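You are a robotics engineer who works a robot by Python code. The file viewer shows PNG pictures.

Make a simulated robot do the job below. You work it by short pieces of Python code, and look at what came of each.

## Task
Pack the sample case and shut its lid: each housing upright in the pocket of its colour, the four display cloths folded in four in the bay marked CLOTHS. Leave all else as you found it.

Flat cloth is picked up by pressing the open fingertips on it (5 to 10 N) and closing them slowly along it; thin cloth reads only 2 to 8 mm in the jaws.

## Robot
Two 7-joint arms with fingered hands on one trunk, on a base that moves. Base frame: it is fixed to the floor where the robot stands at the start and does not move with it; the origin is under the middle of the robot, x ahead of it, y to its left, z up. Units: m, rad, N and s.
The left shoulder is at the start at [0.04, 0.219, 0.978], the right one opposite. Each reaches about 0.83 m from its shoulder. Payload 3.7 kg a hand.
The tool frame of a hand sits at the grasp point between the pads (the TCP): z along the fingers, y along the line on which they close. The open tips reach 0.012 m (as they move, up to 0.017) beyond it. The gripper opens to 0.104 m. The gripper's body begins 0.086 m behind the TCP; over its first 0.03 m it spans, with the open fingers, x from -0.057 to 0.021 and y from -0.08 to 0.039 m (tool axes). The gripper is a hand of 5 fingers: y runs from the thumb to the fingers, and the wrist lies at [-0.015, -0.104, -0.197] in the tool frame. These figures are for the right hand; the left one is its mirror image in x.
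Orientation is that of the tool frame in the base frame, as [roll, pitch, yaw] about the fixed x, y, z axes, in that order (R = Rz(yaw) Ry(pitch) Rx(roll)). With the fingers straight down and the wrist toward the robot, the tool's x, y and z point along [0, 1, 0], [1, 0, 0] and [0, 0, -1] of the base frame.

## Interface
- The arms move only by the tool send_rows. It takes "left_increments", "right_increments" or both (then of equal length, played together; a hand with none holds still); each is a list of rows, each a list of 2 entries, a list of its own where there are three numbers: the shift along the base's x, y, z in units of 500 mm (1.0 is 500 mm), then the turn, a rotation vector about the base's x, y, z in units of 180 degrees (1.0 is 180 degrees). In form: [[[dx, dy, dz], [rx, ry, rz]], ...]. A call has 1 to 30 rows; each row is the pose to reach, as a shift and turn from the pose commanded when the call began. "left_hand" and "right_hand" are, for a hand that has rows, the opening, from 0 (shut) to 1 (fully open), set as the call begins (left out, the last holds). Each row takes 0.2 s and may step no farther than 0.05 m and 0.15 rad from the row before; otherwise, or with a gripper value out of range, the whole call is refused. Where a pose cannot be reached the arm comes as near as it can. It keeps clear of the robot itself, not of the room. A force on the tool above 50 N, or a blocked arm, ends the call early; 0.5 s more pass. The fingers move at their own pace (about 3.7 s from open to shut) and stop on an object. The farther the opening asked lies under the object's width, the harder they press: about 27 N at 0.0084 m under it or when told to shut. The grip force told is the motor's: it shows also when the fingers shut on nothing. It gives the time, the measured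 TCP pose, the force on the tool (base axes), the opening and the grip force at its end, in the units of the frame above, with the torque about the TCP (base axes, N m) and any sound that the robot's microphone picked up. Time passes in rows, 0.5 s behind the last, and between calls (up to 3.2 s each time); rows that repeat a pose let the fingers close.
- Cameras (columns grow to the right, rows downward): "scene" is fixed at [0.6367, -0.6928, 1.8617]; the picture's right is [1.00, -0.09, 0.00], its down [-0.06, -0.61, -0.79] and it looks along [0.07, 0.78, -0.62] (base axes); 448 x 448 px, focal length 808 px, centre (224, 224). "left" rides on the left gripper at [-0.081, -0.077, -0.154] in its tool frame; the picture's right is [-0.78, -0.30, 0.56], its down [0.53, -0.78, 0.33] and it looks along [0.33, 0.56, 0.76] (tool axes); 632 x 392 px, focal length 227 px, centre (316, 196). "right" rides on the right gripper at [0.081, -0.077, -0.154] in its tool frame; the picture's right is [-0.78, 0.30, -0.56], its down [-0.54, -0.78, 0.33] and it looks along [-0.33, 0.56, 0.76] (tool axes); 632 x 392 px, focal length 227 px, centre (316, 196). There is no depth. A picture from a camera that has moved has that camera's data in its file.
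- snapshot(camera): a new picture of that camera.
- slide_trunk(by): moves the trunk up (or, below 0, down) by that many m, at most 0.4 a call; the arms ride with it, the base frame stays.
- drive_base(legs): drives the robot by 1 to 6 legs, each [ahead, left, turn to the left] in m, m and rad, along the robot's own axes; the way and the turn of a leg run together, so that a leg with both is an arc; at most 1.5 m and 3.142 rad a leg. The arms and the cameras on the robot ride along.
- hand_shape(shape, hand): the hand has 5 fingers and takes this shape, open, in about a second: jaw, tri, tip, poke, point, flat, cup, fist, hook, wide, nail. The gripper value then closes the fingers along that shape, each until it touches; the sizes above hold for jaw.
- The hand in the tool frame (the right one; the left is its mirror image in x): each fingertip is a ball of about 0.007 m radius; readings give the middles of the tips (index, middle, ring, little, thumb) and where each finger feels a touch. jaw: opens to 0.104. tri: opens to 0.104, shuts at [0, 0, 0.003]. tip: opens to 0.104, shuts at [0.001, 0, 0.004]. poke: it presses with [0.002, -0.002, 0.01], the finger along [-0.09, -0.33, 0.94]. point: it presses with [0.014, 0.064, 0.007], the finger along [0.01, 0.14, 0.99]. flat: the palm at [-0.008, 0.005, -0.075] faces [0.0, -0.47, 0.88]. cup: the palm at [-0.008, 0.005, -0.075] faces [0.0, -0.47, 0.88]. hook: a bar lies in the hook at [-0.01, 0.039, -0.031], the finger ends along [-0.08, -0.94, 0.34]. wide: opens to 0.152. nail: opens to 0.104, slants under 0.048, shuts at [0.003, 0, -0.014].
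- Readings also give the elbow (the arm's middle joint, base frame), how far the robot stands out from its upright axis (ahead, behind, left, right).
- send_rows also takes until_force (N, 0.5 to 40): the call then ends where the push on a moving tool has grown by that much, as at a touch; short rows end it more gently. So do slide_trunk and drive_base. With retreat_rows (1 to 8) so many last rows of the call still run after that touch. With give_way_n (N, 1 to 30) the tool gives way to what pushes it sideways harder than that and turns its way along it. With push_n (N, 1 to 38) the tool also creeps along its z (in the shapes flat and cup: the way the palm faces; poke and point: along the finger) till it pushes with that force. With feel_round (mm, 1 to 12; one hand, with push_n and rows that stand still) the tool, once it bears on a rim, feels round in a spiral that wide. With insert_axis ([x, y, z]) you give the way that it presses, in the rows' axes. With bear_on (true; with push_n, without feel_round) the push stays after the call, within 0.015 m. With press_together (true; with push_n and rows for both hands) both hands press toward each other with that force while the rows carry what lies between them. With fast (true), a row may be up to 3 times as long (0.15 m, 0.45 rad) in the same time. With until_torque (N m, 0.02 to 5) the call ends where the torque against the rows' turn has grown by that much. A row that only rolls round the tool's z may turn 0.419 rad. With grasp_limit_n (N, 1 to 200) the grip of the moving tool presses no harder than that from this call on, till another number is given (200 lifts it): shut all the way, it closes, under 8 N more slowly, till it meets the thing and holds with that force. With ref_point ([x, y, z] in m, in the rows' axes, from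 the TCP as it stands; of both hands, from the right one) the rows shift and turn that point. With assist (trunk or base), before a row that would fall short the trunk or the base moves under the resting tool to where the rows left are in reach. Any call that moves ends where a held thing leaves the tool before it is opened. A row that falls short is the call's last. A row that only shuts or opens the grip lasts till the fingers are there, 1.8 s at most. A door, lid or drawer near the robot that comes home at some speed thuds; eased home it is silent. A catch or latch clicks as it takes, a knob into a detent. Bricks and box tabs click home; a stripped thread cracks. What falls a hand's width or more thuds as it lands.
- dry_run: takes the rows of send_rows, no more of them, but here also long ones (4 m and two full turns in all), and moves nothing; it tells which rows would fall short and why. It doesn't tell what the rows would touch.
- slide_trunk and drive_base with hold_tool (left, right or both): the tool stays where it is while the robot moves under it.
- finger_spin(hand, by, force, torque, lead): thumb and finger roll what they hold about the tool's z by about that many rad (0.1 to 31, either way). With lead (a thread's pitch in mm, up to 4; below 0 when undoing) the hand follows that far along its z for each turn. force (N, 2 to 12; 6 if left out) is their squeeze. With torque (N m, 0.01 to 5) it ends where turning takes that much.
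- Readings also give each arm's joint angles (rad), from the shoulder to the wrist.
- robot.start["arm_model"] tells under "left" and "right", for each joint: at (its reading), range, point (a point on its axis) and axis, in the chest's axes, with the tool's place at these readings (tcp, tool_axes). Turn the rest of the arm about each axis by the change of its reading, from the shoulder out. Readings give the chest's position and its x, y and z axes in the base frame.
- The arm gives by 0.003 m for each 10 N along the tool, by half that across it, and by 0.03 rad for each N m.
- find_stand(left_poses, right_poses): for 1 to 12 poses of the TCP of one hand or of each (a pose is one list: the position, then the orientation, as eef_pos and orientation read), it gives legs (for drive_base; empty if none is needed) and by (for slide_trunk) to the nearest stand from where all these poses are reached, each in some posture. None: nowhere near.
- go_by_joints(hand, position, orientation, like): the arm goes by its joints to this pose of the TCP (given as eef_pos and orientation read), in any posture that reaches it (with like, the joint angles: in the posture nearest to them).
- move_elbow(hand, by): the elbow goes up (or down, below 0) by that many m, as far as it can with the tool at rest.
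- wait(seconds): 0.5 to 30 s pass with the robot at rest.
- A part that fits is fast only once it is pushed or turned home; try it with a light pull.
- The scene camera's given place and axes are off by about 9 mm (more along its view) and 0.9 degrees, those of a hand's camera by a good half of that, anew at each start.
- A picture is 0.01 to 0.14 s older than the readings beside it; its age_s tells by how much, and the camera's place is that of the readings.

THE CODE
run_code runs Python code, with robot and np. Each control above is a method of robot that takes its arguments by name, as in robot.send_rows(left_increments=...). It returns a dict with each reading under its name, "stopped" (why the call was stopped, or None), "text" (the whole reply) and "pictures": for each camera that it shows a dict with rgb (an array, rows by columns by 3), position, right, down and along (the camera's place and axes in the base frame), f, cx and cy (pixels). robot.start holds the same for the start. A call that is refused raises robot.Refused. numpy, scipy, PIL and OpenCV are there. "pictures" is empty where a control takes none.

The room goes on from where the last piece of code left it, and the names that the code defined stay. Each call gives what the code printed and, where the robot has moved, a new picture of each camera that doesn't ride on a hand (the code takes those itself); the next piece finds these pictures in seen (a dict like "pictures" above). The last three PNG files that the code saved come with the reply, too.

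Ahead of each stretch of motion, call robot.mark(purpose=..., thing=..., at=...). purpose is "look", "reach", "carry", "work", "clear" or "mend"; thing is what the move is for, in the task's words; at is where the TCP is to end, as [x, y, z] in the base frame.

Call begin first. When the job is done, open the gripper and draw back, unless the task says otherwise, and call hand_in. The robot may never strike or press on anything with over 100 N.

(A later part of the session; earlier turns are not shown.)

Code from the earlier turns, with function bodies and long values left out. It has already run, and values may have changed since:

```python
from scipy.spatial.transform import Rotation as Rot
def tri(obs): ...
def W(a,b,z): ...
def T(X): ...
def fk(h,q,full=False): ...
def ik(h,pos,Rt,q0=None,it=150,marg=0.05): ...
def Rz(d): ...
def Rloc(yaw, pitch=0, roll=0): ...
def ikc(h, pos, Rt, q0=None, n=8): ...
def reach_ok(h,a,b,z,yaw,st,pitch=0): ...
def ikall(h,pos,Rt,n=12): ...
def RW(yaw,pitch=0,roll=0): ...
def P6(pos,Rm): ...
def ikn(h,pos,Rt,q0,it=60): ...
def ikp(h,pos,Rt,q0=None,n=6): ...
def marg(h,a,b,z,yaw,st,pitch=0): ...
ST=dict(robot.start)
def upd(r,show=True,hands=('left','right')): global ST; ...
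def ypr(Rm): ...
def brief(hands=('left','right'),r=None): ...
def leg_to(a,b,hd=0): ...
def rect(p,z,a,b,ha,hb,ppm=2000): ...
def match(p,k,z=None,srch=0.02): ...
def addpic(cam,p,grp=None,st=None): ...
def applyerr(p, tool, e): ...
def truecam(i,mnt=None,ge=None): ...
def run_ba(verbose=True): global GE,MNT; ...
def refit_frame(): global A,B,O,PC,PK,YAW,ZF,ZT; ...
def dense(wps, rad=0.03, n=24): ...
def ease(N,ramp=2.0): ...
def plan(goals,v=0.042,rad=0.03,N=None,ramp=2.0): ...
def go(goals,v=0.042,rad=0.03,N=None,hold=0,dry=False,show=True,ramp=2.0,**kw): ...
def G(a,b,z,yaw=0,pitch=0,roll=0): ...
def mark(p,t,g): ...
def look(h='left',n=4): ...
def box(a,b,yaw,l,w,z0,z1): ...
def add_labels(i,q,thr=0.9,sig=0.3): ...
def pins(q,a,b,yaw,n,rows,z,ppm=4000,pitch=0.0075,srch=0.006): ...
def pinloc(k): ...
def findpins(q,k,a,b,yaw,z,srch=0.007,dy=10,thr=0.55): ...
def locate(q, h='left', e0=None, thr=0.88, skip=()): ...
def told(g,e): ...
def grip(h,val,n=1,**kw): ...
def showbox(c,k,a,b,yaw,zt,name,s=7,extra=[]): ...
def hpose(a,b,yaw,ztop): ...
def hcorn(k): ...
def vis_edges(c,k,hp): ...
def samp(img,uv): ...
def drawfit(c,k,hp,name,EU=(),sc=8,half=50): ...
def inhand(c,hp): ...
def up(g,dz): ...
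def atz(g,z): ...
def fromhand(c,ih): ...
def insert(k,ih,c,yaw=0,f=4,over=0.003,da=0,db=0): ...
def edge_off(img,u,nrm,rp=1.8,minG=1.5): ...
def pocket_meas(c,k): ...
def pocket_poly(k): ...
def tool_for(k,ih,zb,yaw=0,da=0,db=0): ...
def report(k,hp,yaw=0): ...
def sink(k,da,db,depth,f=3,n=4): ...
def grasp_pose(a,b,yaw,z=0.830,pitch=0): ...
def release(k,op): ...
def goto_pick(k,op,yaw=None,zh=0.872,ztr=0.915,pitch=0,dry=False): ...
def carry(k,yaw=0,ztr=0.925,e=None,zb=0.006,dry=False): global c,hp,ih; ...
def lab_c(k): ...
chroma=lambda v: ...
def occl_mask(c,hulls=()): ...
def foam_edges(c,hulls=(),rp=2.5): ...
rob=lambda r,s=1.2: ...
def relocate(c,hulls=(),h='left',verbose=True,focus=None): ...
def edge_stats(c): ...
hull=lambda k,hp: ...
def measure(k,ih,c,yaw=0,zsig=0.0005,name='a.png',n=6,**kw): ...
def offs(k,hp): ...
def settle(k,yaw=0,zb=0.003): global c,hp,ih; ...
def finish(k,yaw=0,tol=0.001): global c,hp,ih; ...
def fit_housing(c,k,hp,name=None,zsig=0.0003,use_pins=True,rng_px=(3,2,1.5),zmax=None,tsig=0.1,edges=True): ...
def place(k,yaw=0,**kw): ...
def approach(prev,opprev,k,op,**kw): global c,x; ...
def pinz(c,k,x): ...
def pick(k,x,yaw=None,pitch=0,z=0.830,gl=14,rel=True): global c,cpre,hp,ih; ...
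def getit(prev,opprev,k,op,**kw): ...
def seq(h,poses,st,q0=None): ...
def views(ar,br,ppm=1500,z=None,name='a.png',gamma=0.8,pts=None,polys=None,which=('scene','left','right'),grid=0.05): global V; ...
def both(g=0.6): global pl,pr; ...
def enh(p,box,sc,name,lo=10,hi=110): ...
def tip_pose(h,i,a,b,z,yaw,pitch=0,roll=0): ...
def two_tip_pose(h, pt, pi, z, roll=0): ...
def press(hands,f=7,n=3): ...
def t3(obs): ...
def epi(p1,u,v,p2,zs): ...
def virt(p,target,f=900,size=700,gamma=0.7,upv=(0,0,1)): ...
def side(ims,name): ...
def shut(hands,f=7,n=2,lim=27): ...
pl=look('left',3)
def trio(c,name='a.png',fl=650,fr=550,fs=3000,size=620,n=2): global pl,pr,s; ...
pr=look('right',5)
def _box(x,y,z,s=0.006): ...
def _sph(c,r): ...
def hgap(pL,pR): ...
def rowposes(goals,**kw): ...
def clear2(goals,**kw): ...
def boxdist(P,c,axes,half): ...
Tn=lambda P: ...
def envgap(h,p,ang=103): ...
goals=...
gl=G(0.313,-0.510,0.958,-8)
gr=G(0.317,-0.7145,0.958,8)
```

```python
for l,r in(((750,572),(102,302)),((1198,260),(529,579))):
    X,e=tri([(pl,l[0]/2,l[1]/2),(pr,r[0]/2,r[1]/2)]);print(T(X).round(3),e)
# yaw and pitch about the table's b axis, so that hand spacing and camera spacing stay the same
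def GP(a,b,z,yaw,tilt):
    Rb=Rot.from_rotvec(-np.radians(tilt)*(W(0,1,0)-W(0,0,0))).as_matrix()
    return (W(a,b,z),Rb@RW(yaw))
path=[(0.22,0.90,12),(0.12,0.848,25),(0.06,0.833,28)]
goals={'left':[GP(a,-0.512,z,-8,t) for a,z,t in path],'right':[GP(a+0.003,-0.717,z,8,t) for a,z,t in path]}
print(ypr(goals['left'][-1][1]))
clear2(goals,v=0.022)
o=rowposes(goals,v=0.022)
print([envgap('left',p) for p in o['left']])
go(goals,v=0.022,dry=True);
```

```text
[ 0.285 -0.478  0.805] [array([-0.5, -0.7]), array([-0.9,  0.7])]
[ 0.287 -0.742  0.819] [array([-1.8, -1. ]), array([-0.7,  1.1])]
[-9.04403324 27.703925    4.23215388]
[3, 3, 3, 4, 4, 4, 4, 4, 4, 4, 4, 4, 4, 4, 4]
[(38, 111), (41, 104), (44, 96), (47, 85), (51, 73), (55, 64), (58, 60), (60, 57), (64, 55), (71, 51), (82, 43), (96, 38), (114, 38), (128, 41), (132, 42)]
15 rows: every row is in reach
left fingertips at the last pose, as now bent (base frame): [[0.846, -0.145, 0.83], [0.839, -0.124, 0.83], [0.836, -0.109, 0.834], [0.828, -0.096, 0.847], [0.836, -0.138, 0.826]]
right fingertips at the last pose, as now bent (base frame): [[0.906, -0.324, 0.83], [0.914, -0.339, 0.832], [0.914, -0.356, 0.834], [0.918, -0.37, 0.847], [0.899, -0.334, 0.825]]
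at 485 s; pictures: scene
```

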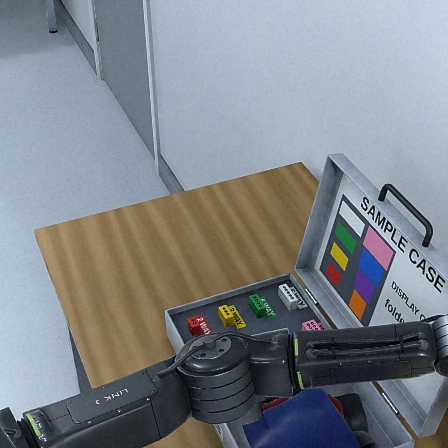

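```python
path=[(0.25,0.945,16),(0.11,0.855,27),(0.045,0.833,28)]
goals={'left':[GP(a,-0.512,z,-8,t) for a,z,t in path],'right':[GP(a+0.003,-0.717,z,8,t) for a,z,t in path]}
mark('work','beige display cloth',goals['left'][-1])
go(goals,v=0.021)
both(0.7)
views((-0.05,0.35),(-0.82,-0.40),1500,name='c.png',which=('left','right'))
```

```text
t=489.6 stopped=None base [-0.4136 -0.6083] -0.11 chest z 1.0892
  left [ 0.0452 -0.512   0.833 ] [-8.9 27.5  4.2] F [0.0, -0.4, -0.5] gap 0.0 grip 15.9 jaw q [ 1.12  0.74 -1.61  2.3  -0.04 -1.49  1.49] elb [-0.15 -0.19  0.98]
  right [ 0.0482 -0.718   0.8326] [ 9.3 27.6 -4.4] F [0.2, -0.1, -0.4] gap 0.0 grip 16.1 jaw q [ 1.4   0.75 -1.92  2.31  0.   -1.43  1.71] elb [-0.14 -1.03  1.04]
    left joints allow a turn about the tool's z of : [1.396, -0.698]
    right joints allow a turn about the tool's z of : [0.698, -1.396]
at 490 s; pictures: scene, a.png, b.png, c.png
```

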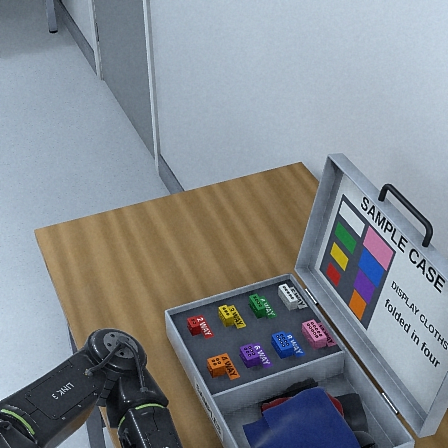

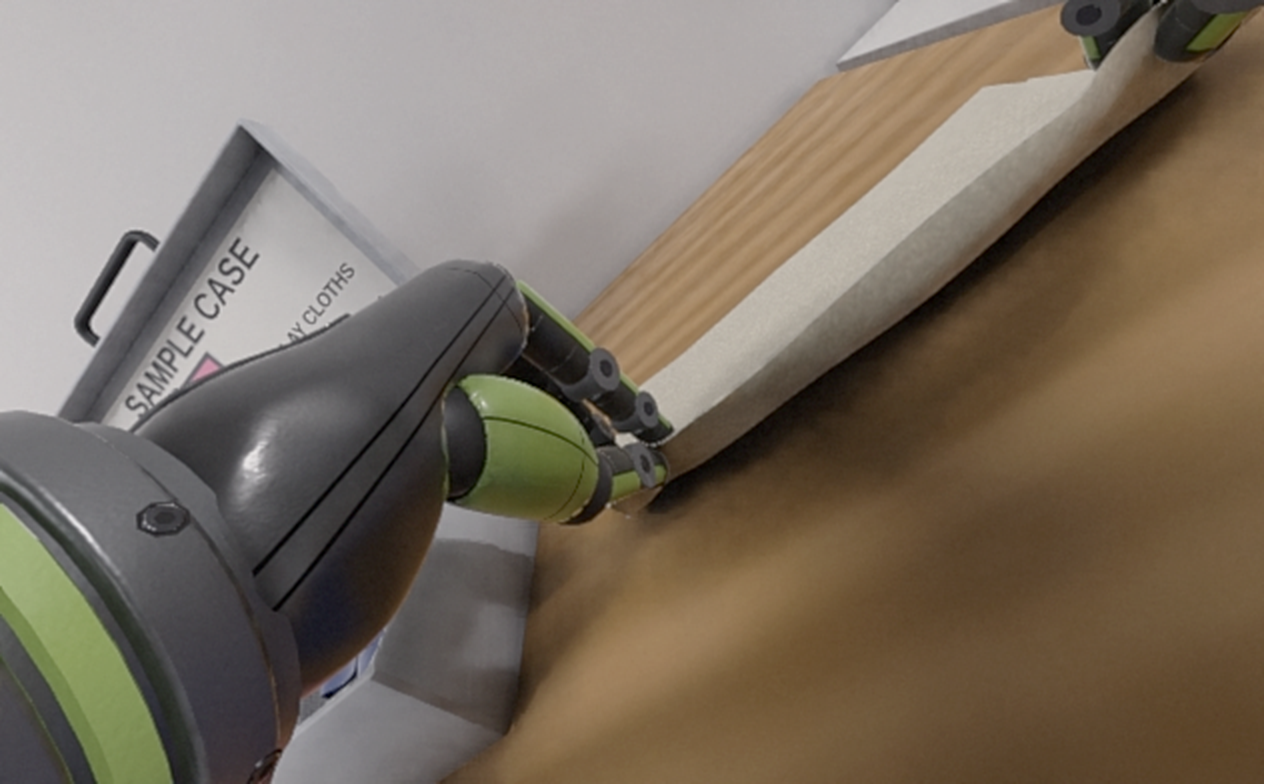

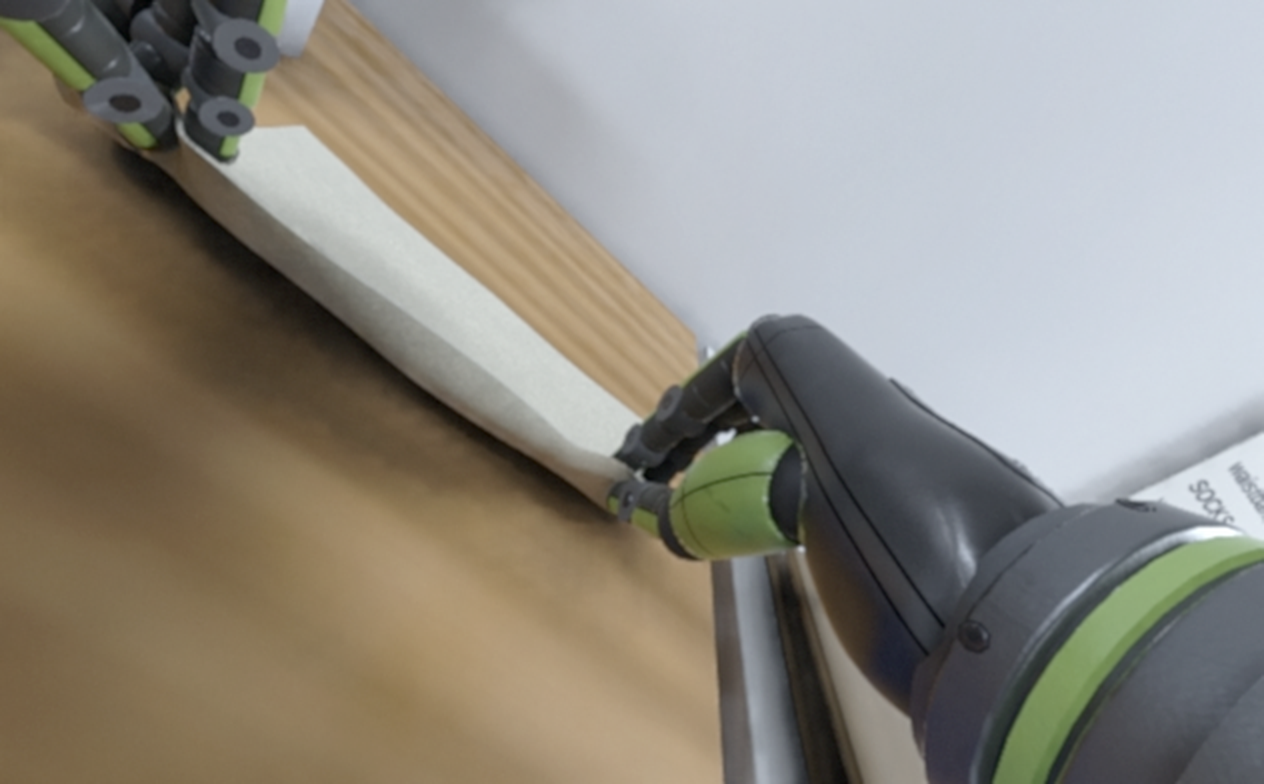

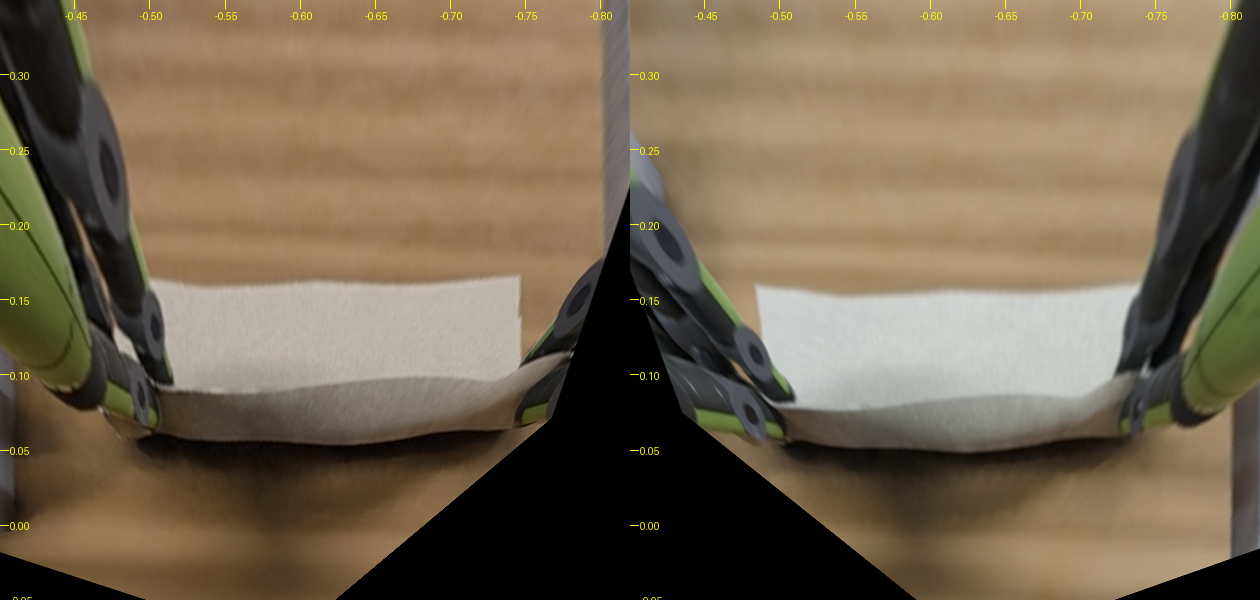

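```python
path=[(0.036,0.829,26),(0.020,0.831,22),(0.010,0.85,14),(0.015,0.875,5)]
goals={'left':[GP(a,-0.512,z,-8,t) for a,z,t in path],'right':[GP(a+0.003,-0.718,z,8,t) for a,z,t in path]}
mark('clear','beige display cloth',goals['left'][-1])
go(goals,N=12,rad=0.008,ramp=3,left_hand=0.3,right_hand=0.3)
both(0.7)
views((-0.05,0.35),(-0.82,-0.40),1500,name='c.png',which=('left','right'))
```

```text
t=492.2 stopped=None base [-0.4136 -0.6083] -0.11 chest z 1.0895
  left [ 0.0153 -0.5122  0.8759] [-8.1  5.1  0.8] F [-0.3, 0.2, -0.1] gap 0.0326 grip 0.2 jaw q [ 1.3   0.73 -1.39  2.3   0.7  -1.57  1.35] elb [-0.13 -0.19  1.03]
  right [ 0.0176 -0.7179  0.8753] [ 7.6  5.4 -0.5] F [0.1, -0.4, -0.1] gap 0.0312 grip 0.1 jaw q [ 1.61  0.78 -1.72  2.31  0.76 -1.37  1.5 ] elb [-0.14 -1.04  1.1 ]
    left joints allow a turn about the tool's z of : [4.189, -1.571]
    right joints allow a turn about the tool's z of : [1.571, -4.189]
at 492 s; pictures: scene, a.png, b.png, c.png
```

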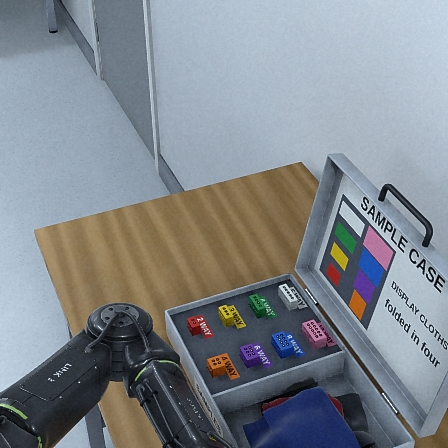

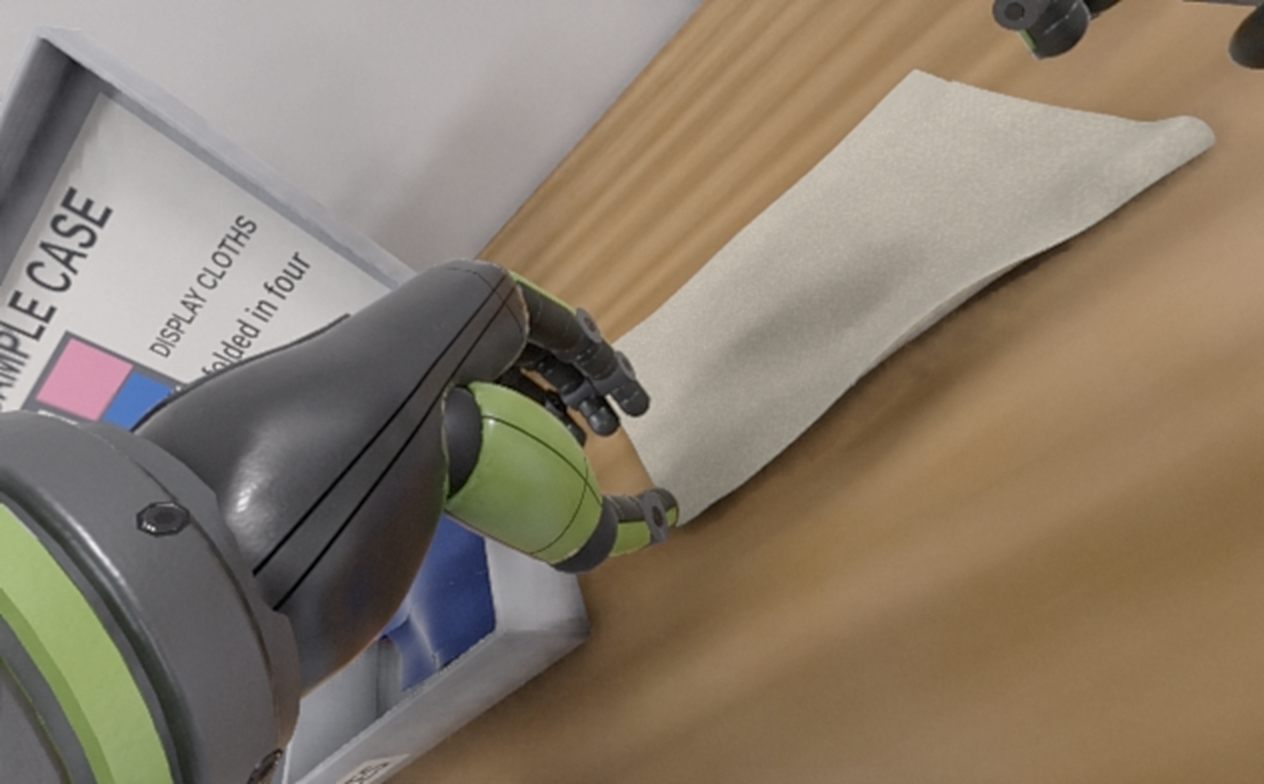

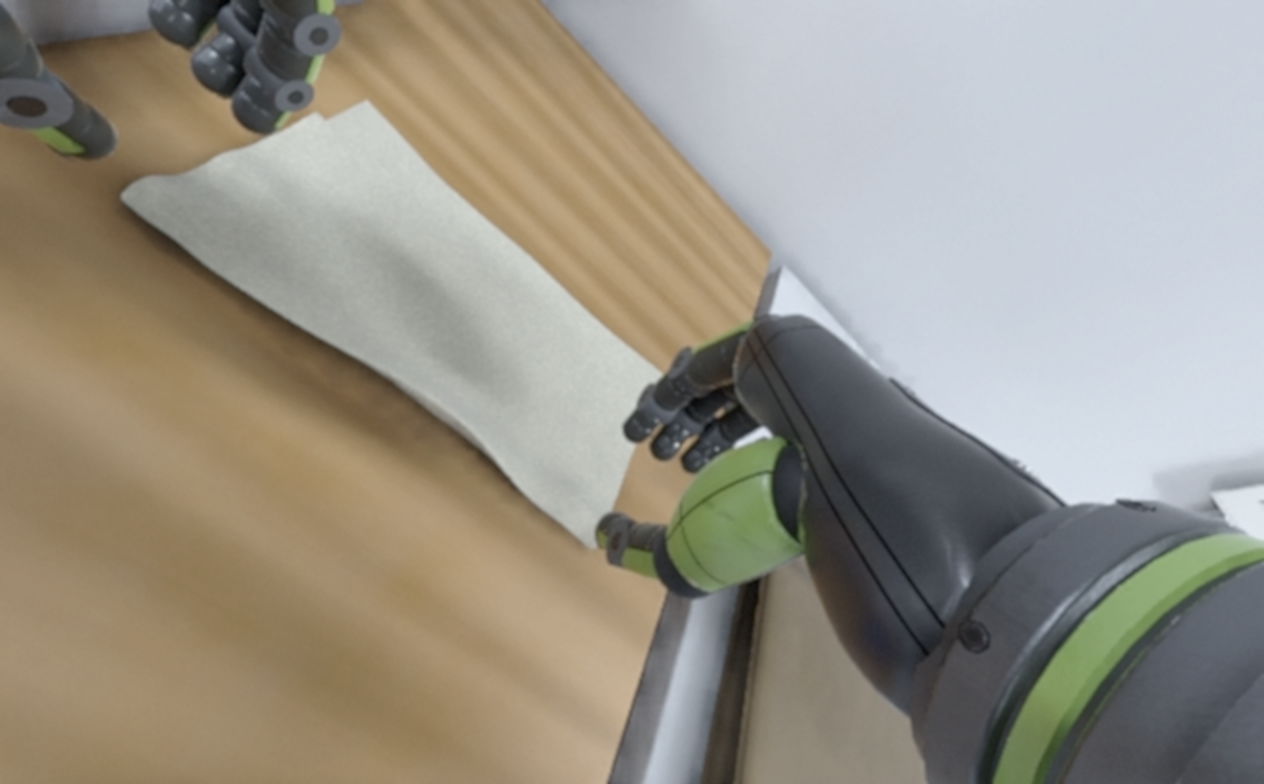

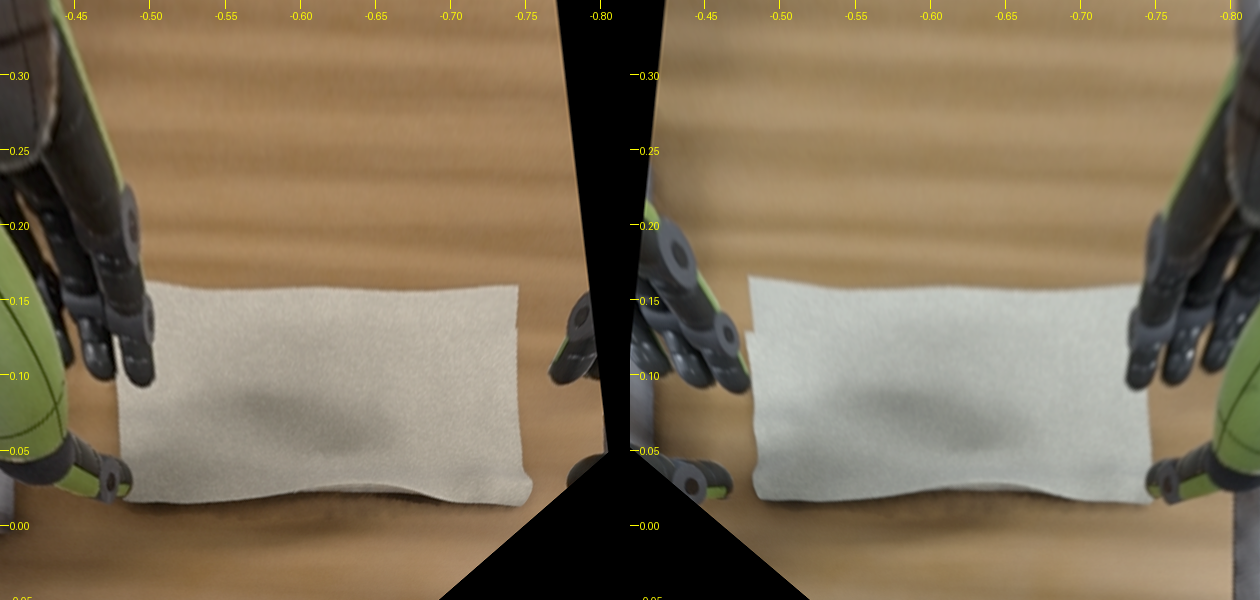

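```python
bm=-0.6135
gl=G(0.0335,bm,0.8145,-90);gr=G(0.120,bm,0.8145,90)
goals={'left':[G(0.01,-0.53,0.875,-45),G(0.02,-0.59,0.868,-85),G(0.031,bm,0.845,-90),gl],'right':[G(0.11,-0.715,0.875,45),G(0.145,-0.645,0.868,85),G(0.122,bm,0.845,90),gr]}
clear2(goals)
o=rowposes(goals)
for h in o: print(h,[envgap(h,p) for p in o[h]])
go(goals,dry=True,left_hand=0.6,right_hand=0.6);
```

```text
[7, 21, 46, 74, 103, 105, 99, 77, 55, 37, 33, 37, 17, 6, 5]
left [(170, 57), (171, 62), (175, 69), (181, 77), (189, 75), (198, 72), (210, 73), (221, 79), (228, 86), (229, 95), (222, 105), (216, 115), (210, 131), (205, 129), (202, 127)]
right [(325, 275), (314, 276), (301, 268), (290, 260), (279, 254), (270, 248), (258, 237), (245, 221), (232, 206), (219, 193), (202, 180), (182, 167), (160, 143), (155, 134), (156, 134)]
15 rows: every row is in reach
left fingertips at the last pose, as now bent (base frame): [[0.846, -0.264, 0.81], [0.862, -0.259, 0.81], [0.877, -0.255, 0.814], [0.892, -0.252, 0.826], [0.837, -0.218, 0.811]]
right fingertips at the last pose, as now bent (base frame): [[0.915, -0.194, 0.81], [0.931, -0.189, 0.81], [0.946, -0.184, 0.813], [0.961, -0.177, 0.826], [0.935, -0.237, 0.811]]
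at 492 s; pictures: scene
```

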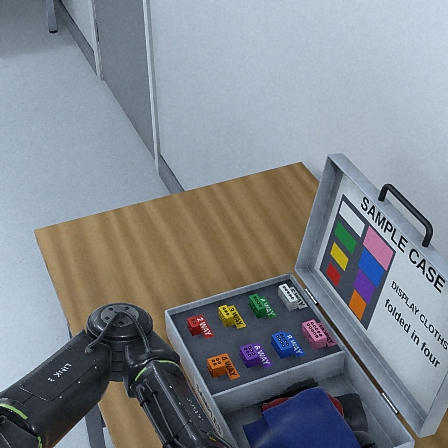

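```python
mark('reach','beige display cloth',gr)
go(goals,left_hand=0.6,right_hand=0.6)
both(0.7)
views((-0.05,0.35),(-0.82,-0.40),1500,name='c.png',which=('left','right'))
```

```text
t=495.7 stopped=None base [-0.4136 -0.6083] -0.11 chest z 1.0883
  left [ 0.0332 -0.6138  0.8147] [-89.9   0.   -0.4] F [-0.5, 0.2, 0.2] gap 0.0616 grip 0.1 jaw q [ 1.27  0.5  -1.4   1.64  1.62 -1.04 -0.53] elb [-0.1  -0.26  1.01]
  right [ 0.1204 -0.6128  0.8143] [90.4 -0.1  0. ] F [0.2, -0.1, 0.1] gap 0.0609 grip 0.1 jaw q [ 1.42  0.36 -1.56  1.2   1.95 -1.03 -0.9 ] elb [-0.08 -0.92  1.04]
    left joints allow a turn about the tool's z of : [1.222, -3.142]
    right joints allow a turn about the tool's z of : [1.745, -0.873]
at 496 s; pictures: scene, a.png, b.png, c.png
```

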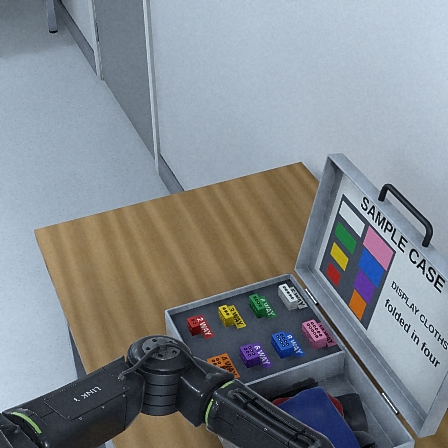

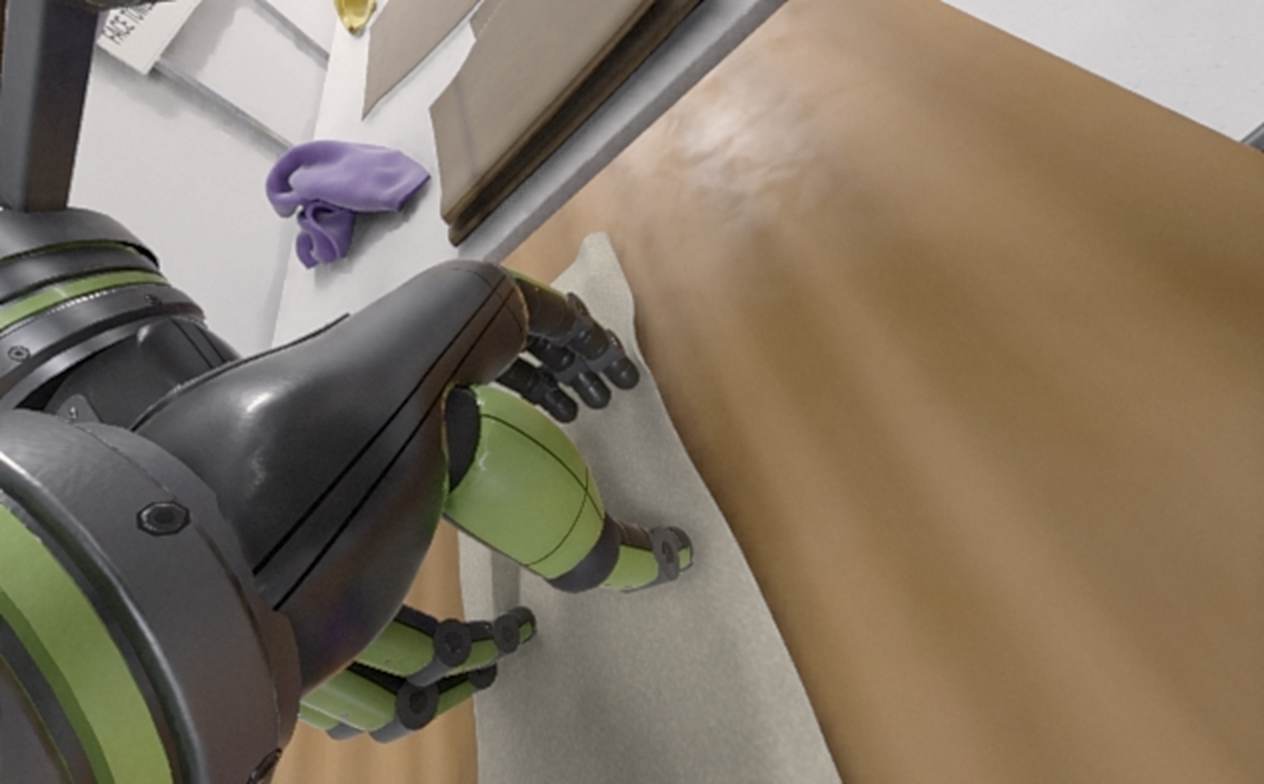

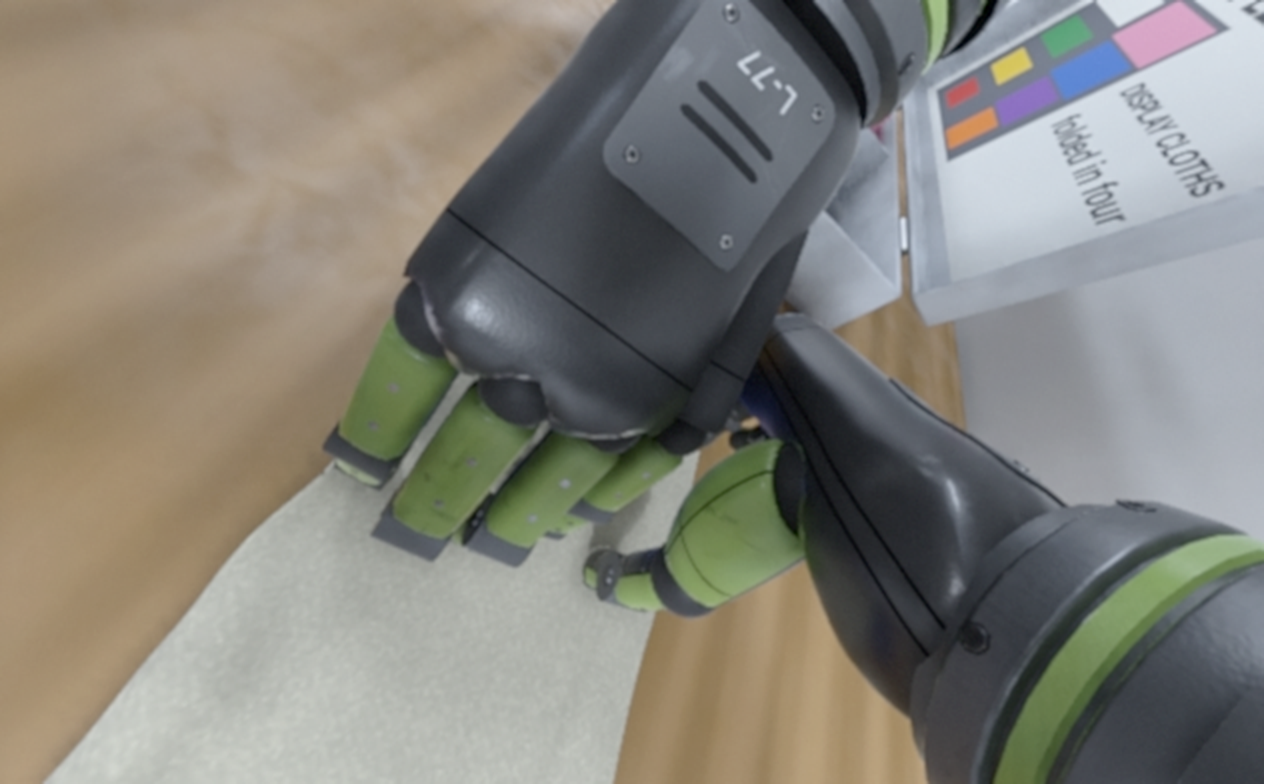

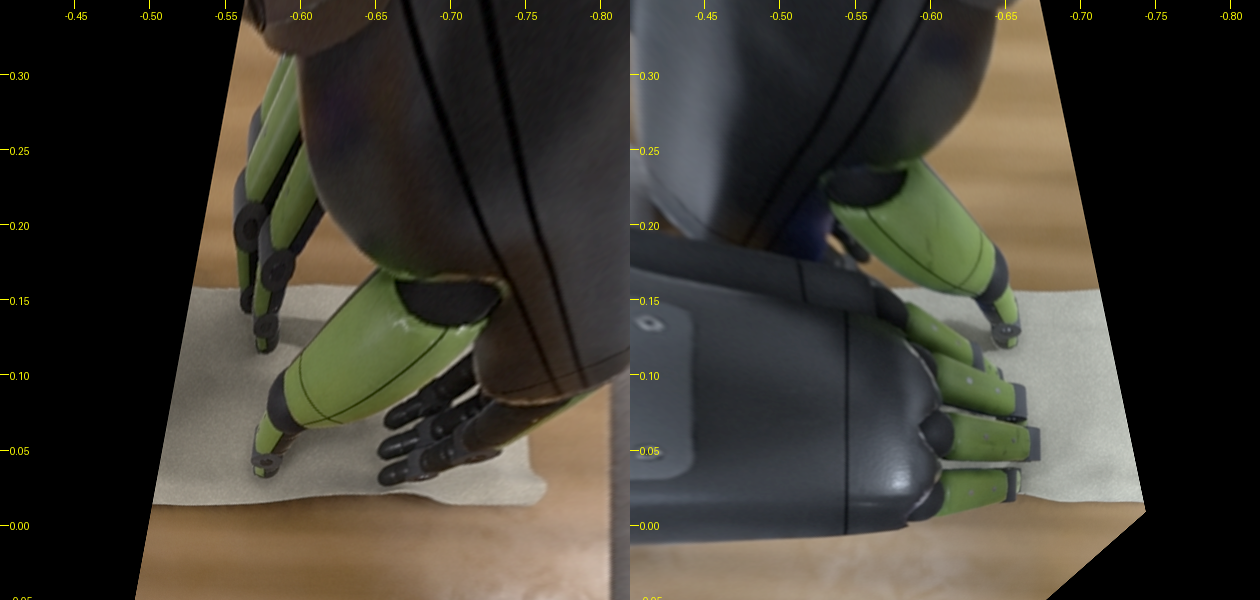

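```python
mark('work','beige display cloth',gr)
press(['left','right'],6.5,3)
shut(['left','right'],6.5,lim=16)
both(0.7)
```

```text
t=496.8 stopped=None base [-0.4136 -0.6083] -0.11 chest z 1.0885
  left [ 0.0334 -0.614   0.8136] [-89.8   0.7  -0.2] F [-0.4, 1.3, 7.0] gap 0.0631 grip 0.1 jaw q [ 1.26  0.5  -1.4   1.64  1.62 -1.03 -0.54] elb [-0.1  -0.25  1.  ]
  right [ 0.1208 -0.612   0.8102] [90.3  0.1 -0.1] F [0.0, -0.6, 6.6] gap 0.0614 grip 0.0 jaw q [ 1.41  0.36 -1.56  1.18  1.94 -1.02 -0.91] elb [-0.08 -0.92  1.04]
    left_mean force : [-0.28, 0.86, 5.23]
    right_mean force : [0.27, -0.09, 3.15]
    left joints allow a turn about the tool's z of : [1.222, -3.142]
    right joints allow a turn about the tool's z of : [1.571, -0.873]
t=500.5 stopped=None base [-0.4136 -0.6083] -0.11 chest z 1.0884
  left [ 0.0347 -0.6143  0.8145] [-89.9   0.2  -0.1] F [1.9, 0.0, 6.6] gap 0.0 grip 15.7 jaw q [ 1.26  0.5  -1.4   1.64  1.62 -1.04 -0.54] elb [-0.1  -0.25  1.01]
  right [ 0.1201 -0.612   0.812 ] [90.3 -0.2  0.1] F [-1.5, -0.8, 5.4] gap 0.0 grip 16.0 jaw q [ 1.41  0.36 -1.56  1.19  1.94 -1.03 -0.9 ] elb [-0.08 -0.92  1.04]
    left_mean force : [2.39, -0.32, 6.38]
    right_mean force : [-2.08, -0.77, 6.68]
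    left joints allow a turn about the tool's z of : [1.222, -3.142]
    right joints allow a turn about the tool's z of : [1.745, -0.873]
left tips [-0.0071, 0.0047, 0.005] [0.0107, 0.005, 0.0056] thumb [0.0, -0.0099, 0.0036]
right tips [0.0066, 0.0051, 0.0055] [-0.0104, 0.0042, 0.0046] thumb [0.0018, -0.0098, 0.0041]
at 500 s; pictures: scene, a.png, b.png
```

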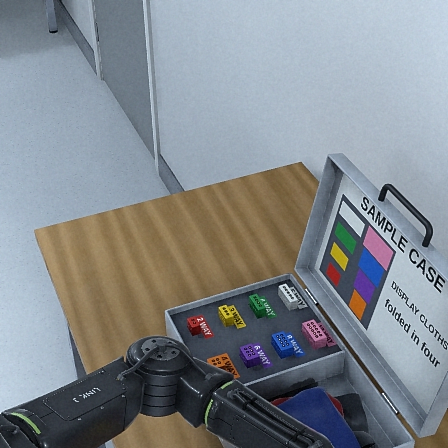

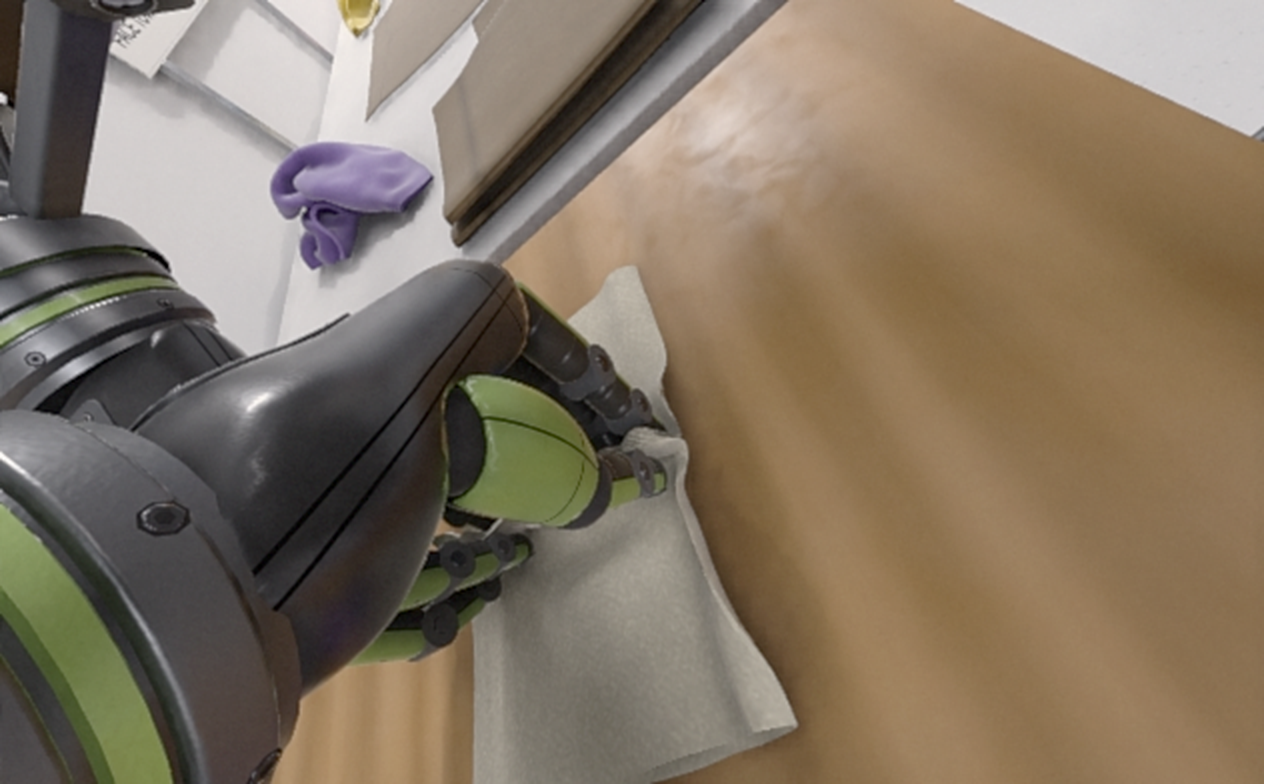

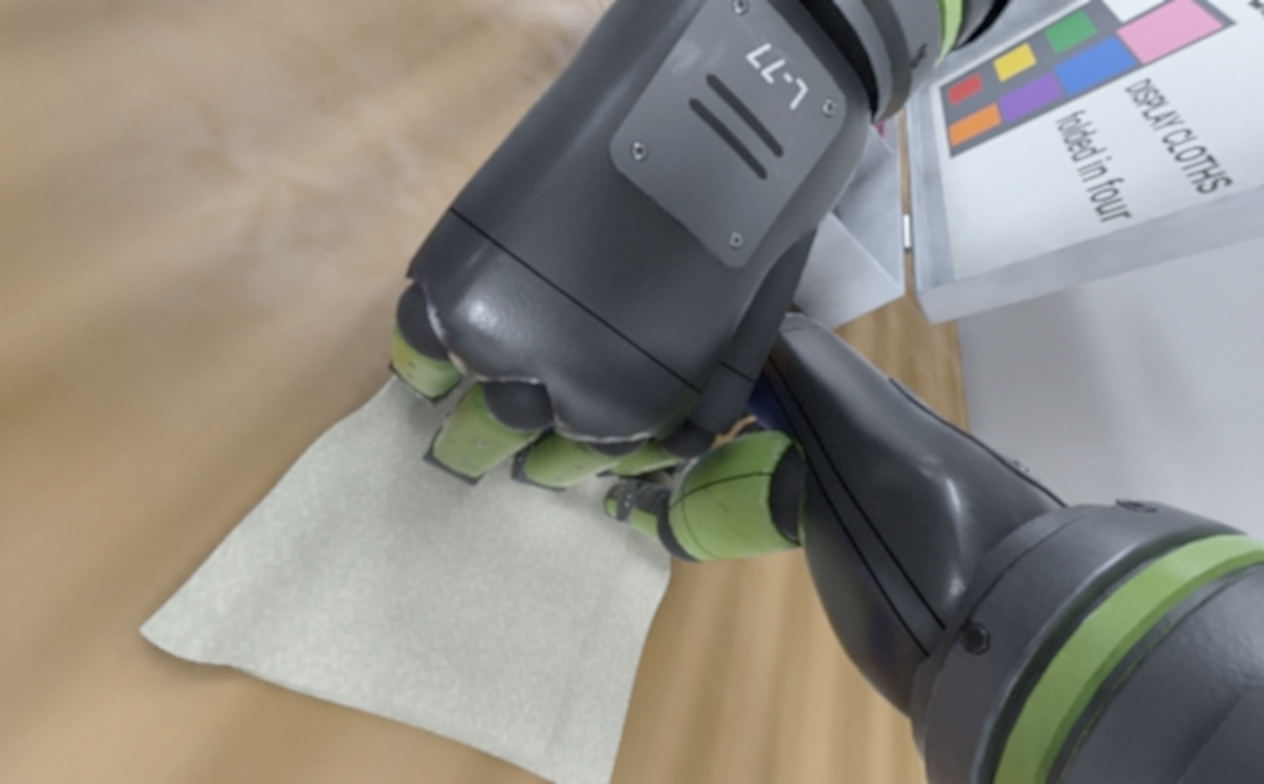

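```python
aL,aR=0.072,0.1565
gl=G(aL,-0.6135,0.955,-90);gr=G(aR,-0.6125,0.955,90)
mark('work','beige display cloth',gr)
go({'left':[G(0.035,-0.6135,0.93,-90),gl],'right':[G(0.1195,-0.6125,0.93,90),gr]},v=0.018,rad=0.03)
both(0.7)
for h in('left','right'):print(ST[h+'_fingertips'])
```

```text
t=503.2 stopped=None base [-0.4136 -0.6083] -0.11 chest z 1.0898
  left [ 0.0708 -0.6125  0.951 ] [-89.9  -0.   -0.4] F [1.0, -0.1, -0.3] gap 0.0 grip 15.9 jaw q [ 1.5   0.43 -1.27  1.48  1.81 -1.28 -0.54] elb [-0.08 -0.28  1.08]
  right [ 0.1568 -0.613   0.9514] [89.8  0.   0.1] F [-1.6, -0.2, -0.4] gap 0.0 grip 16.1 jaw q [ 1.62  0.26 -1.44  0.97  2.02 -1.3  -0.9 ] elb [-0.07 -0.89  1.11]
    left joints allow a turn about the tool's z of : [1.222, -2.967]
    right joints allow a turn about the tool's z of : [1.745, -0.349]
[[-0.0084, 0.0042, 0.0048], [0.0107, 0.005, 0.0056], [0.0276, 0.0014, 0.0006], [0.0427, 0.0022, -0.0127], [0.0, -0.0099, 0.0036]]
[[0.0084, 0.0061, 0.0043], [-0.0104, 0.0042, 0.0046], [-0.0271, -0.0014, 0.0004], [-0.0413, 0.0019, -0.0112], [0.0014, -0.0094, 0.0039]]
at 504 s; pictures: scene, a.png, b.png
```

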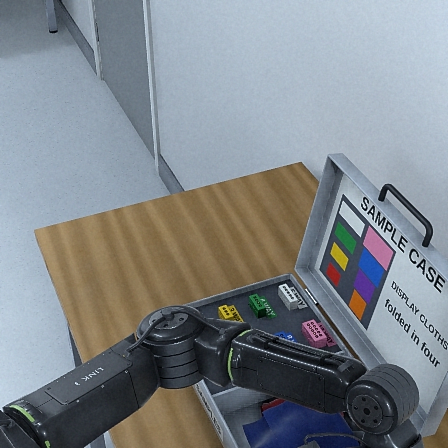

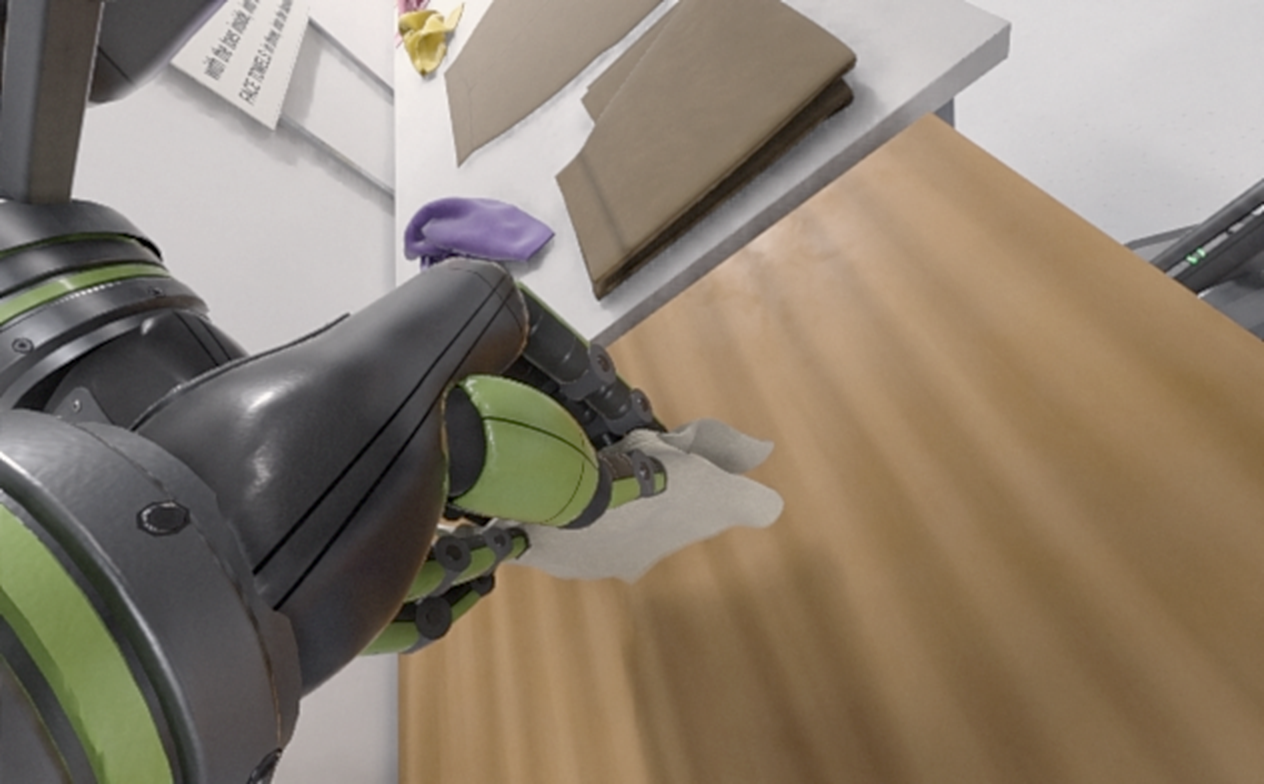

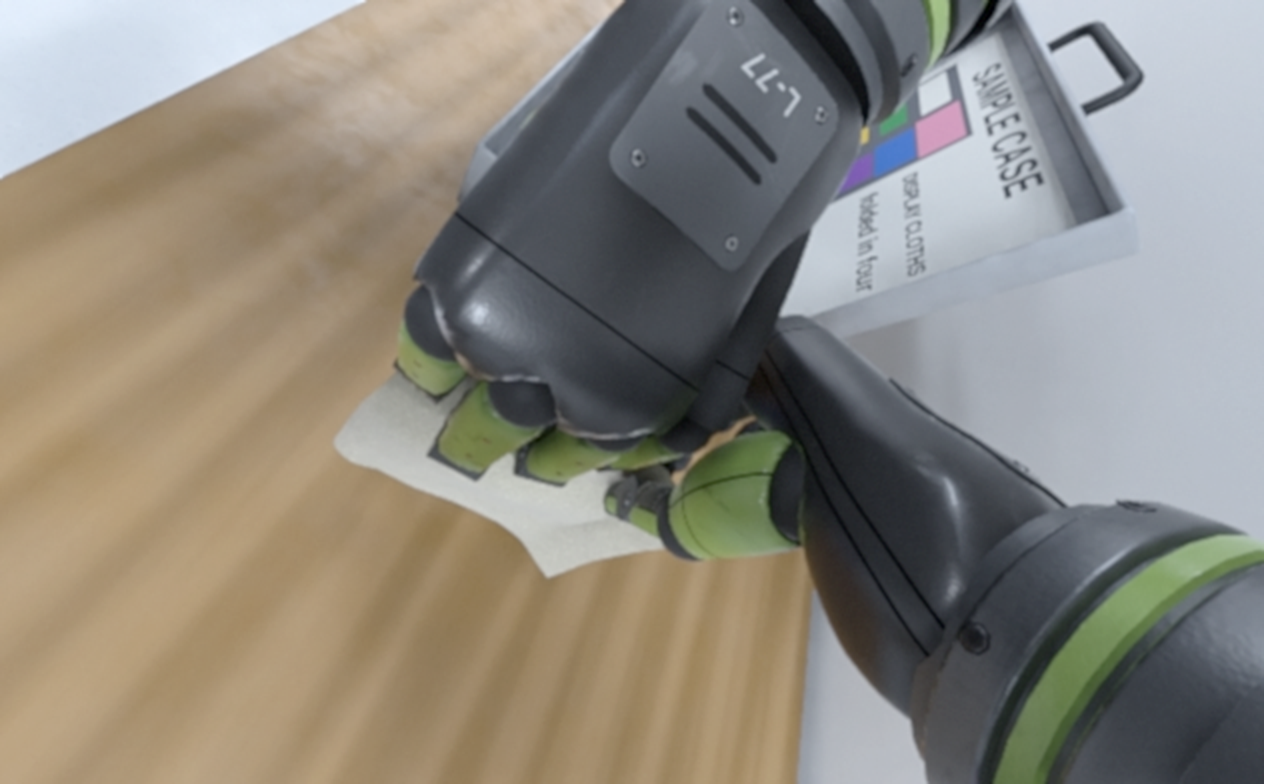

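```python
mark('carry','beige display cloth',G(aR,-0.385,0.951,90))
upd(robot.drive_base(legs=[leg_to(-0.414,-0.378)]))
both(0.7)
```

```text
t=506.6 stopped=None base [-0.4146 -0.3782] 0.12 chest z 1.0897
  left [ 0.0704 -0.3757  0.9507] [-89.8  -0.2  -0.2] F [1.1, -0.2, -0.4] gap 0.0 grip 16.0 jaw q [ 1.5   0.42 -1.27  1.48  1.81 -1.28 -0.54] elb [-0.08 -0.04  1.08]
  right [ 0.1566 -0.376   0.9513] [89.9 -0.1  0.1] F [-1.5, -0.1, -0.5] gap 0.0 grip 16.3 jaw q [ 1.62  0.26 -1.44  0.97  2.02 -1.3  -0.9 ] elb [-0.07 -0.65  1.11]
at 507 s; pictures: scene, a.png, b.png
```

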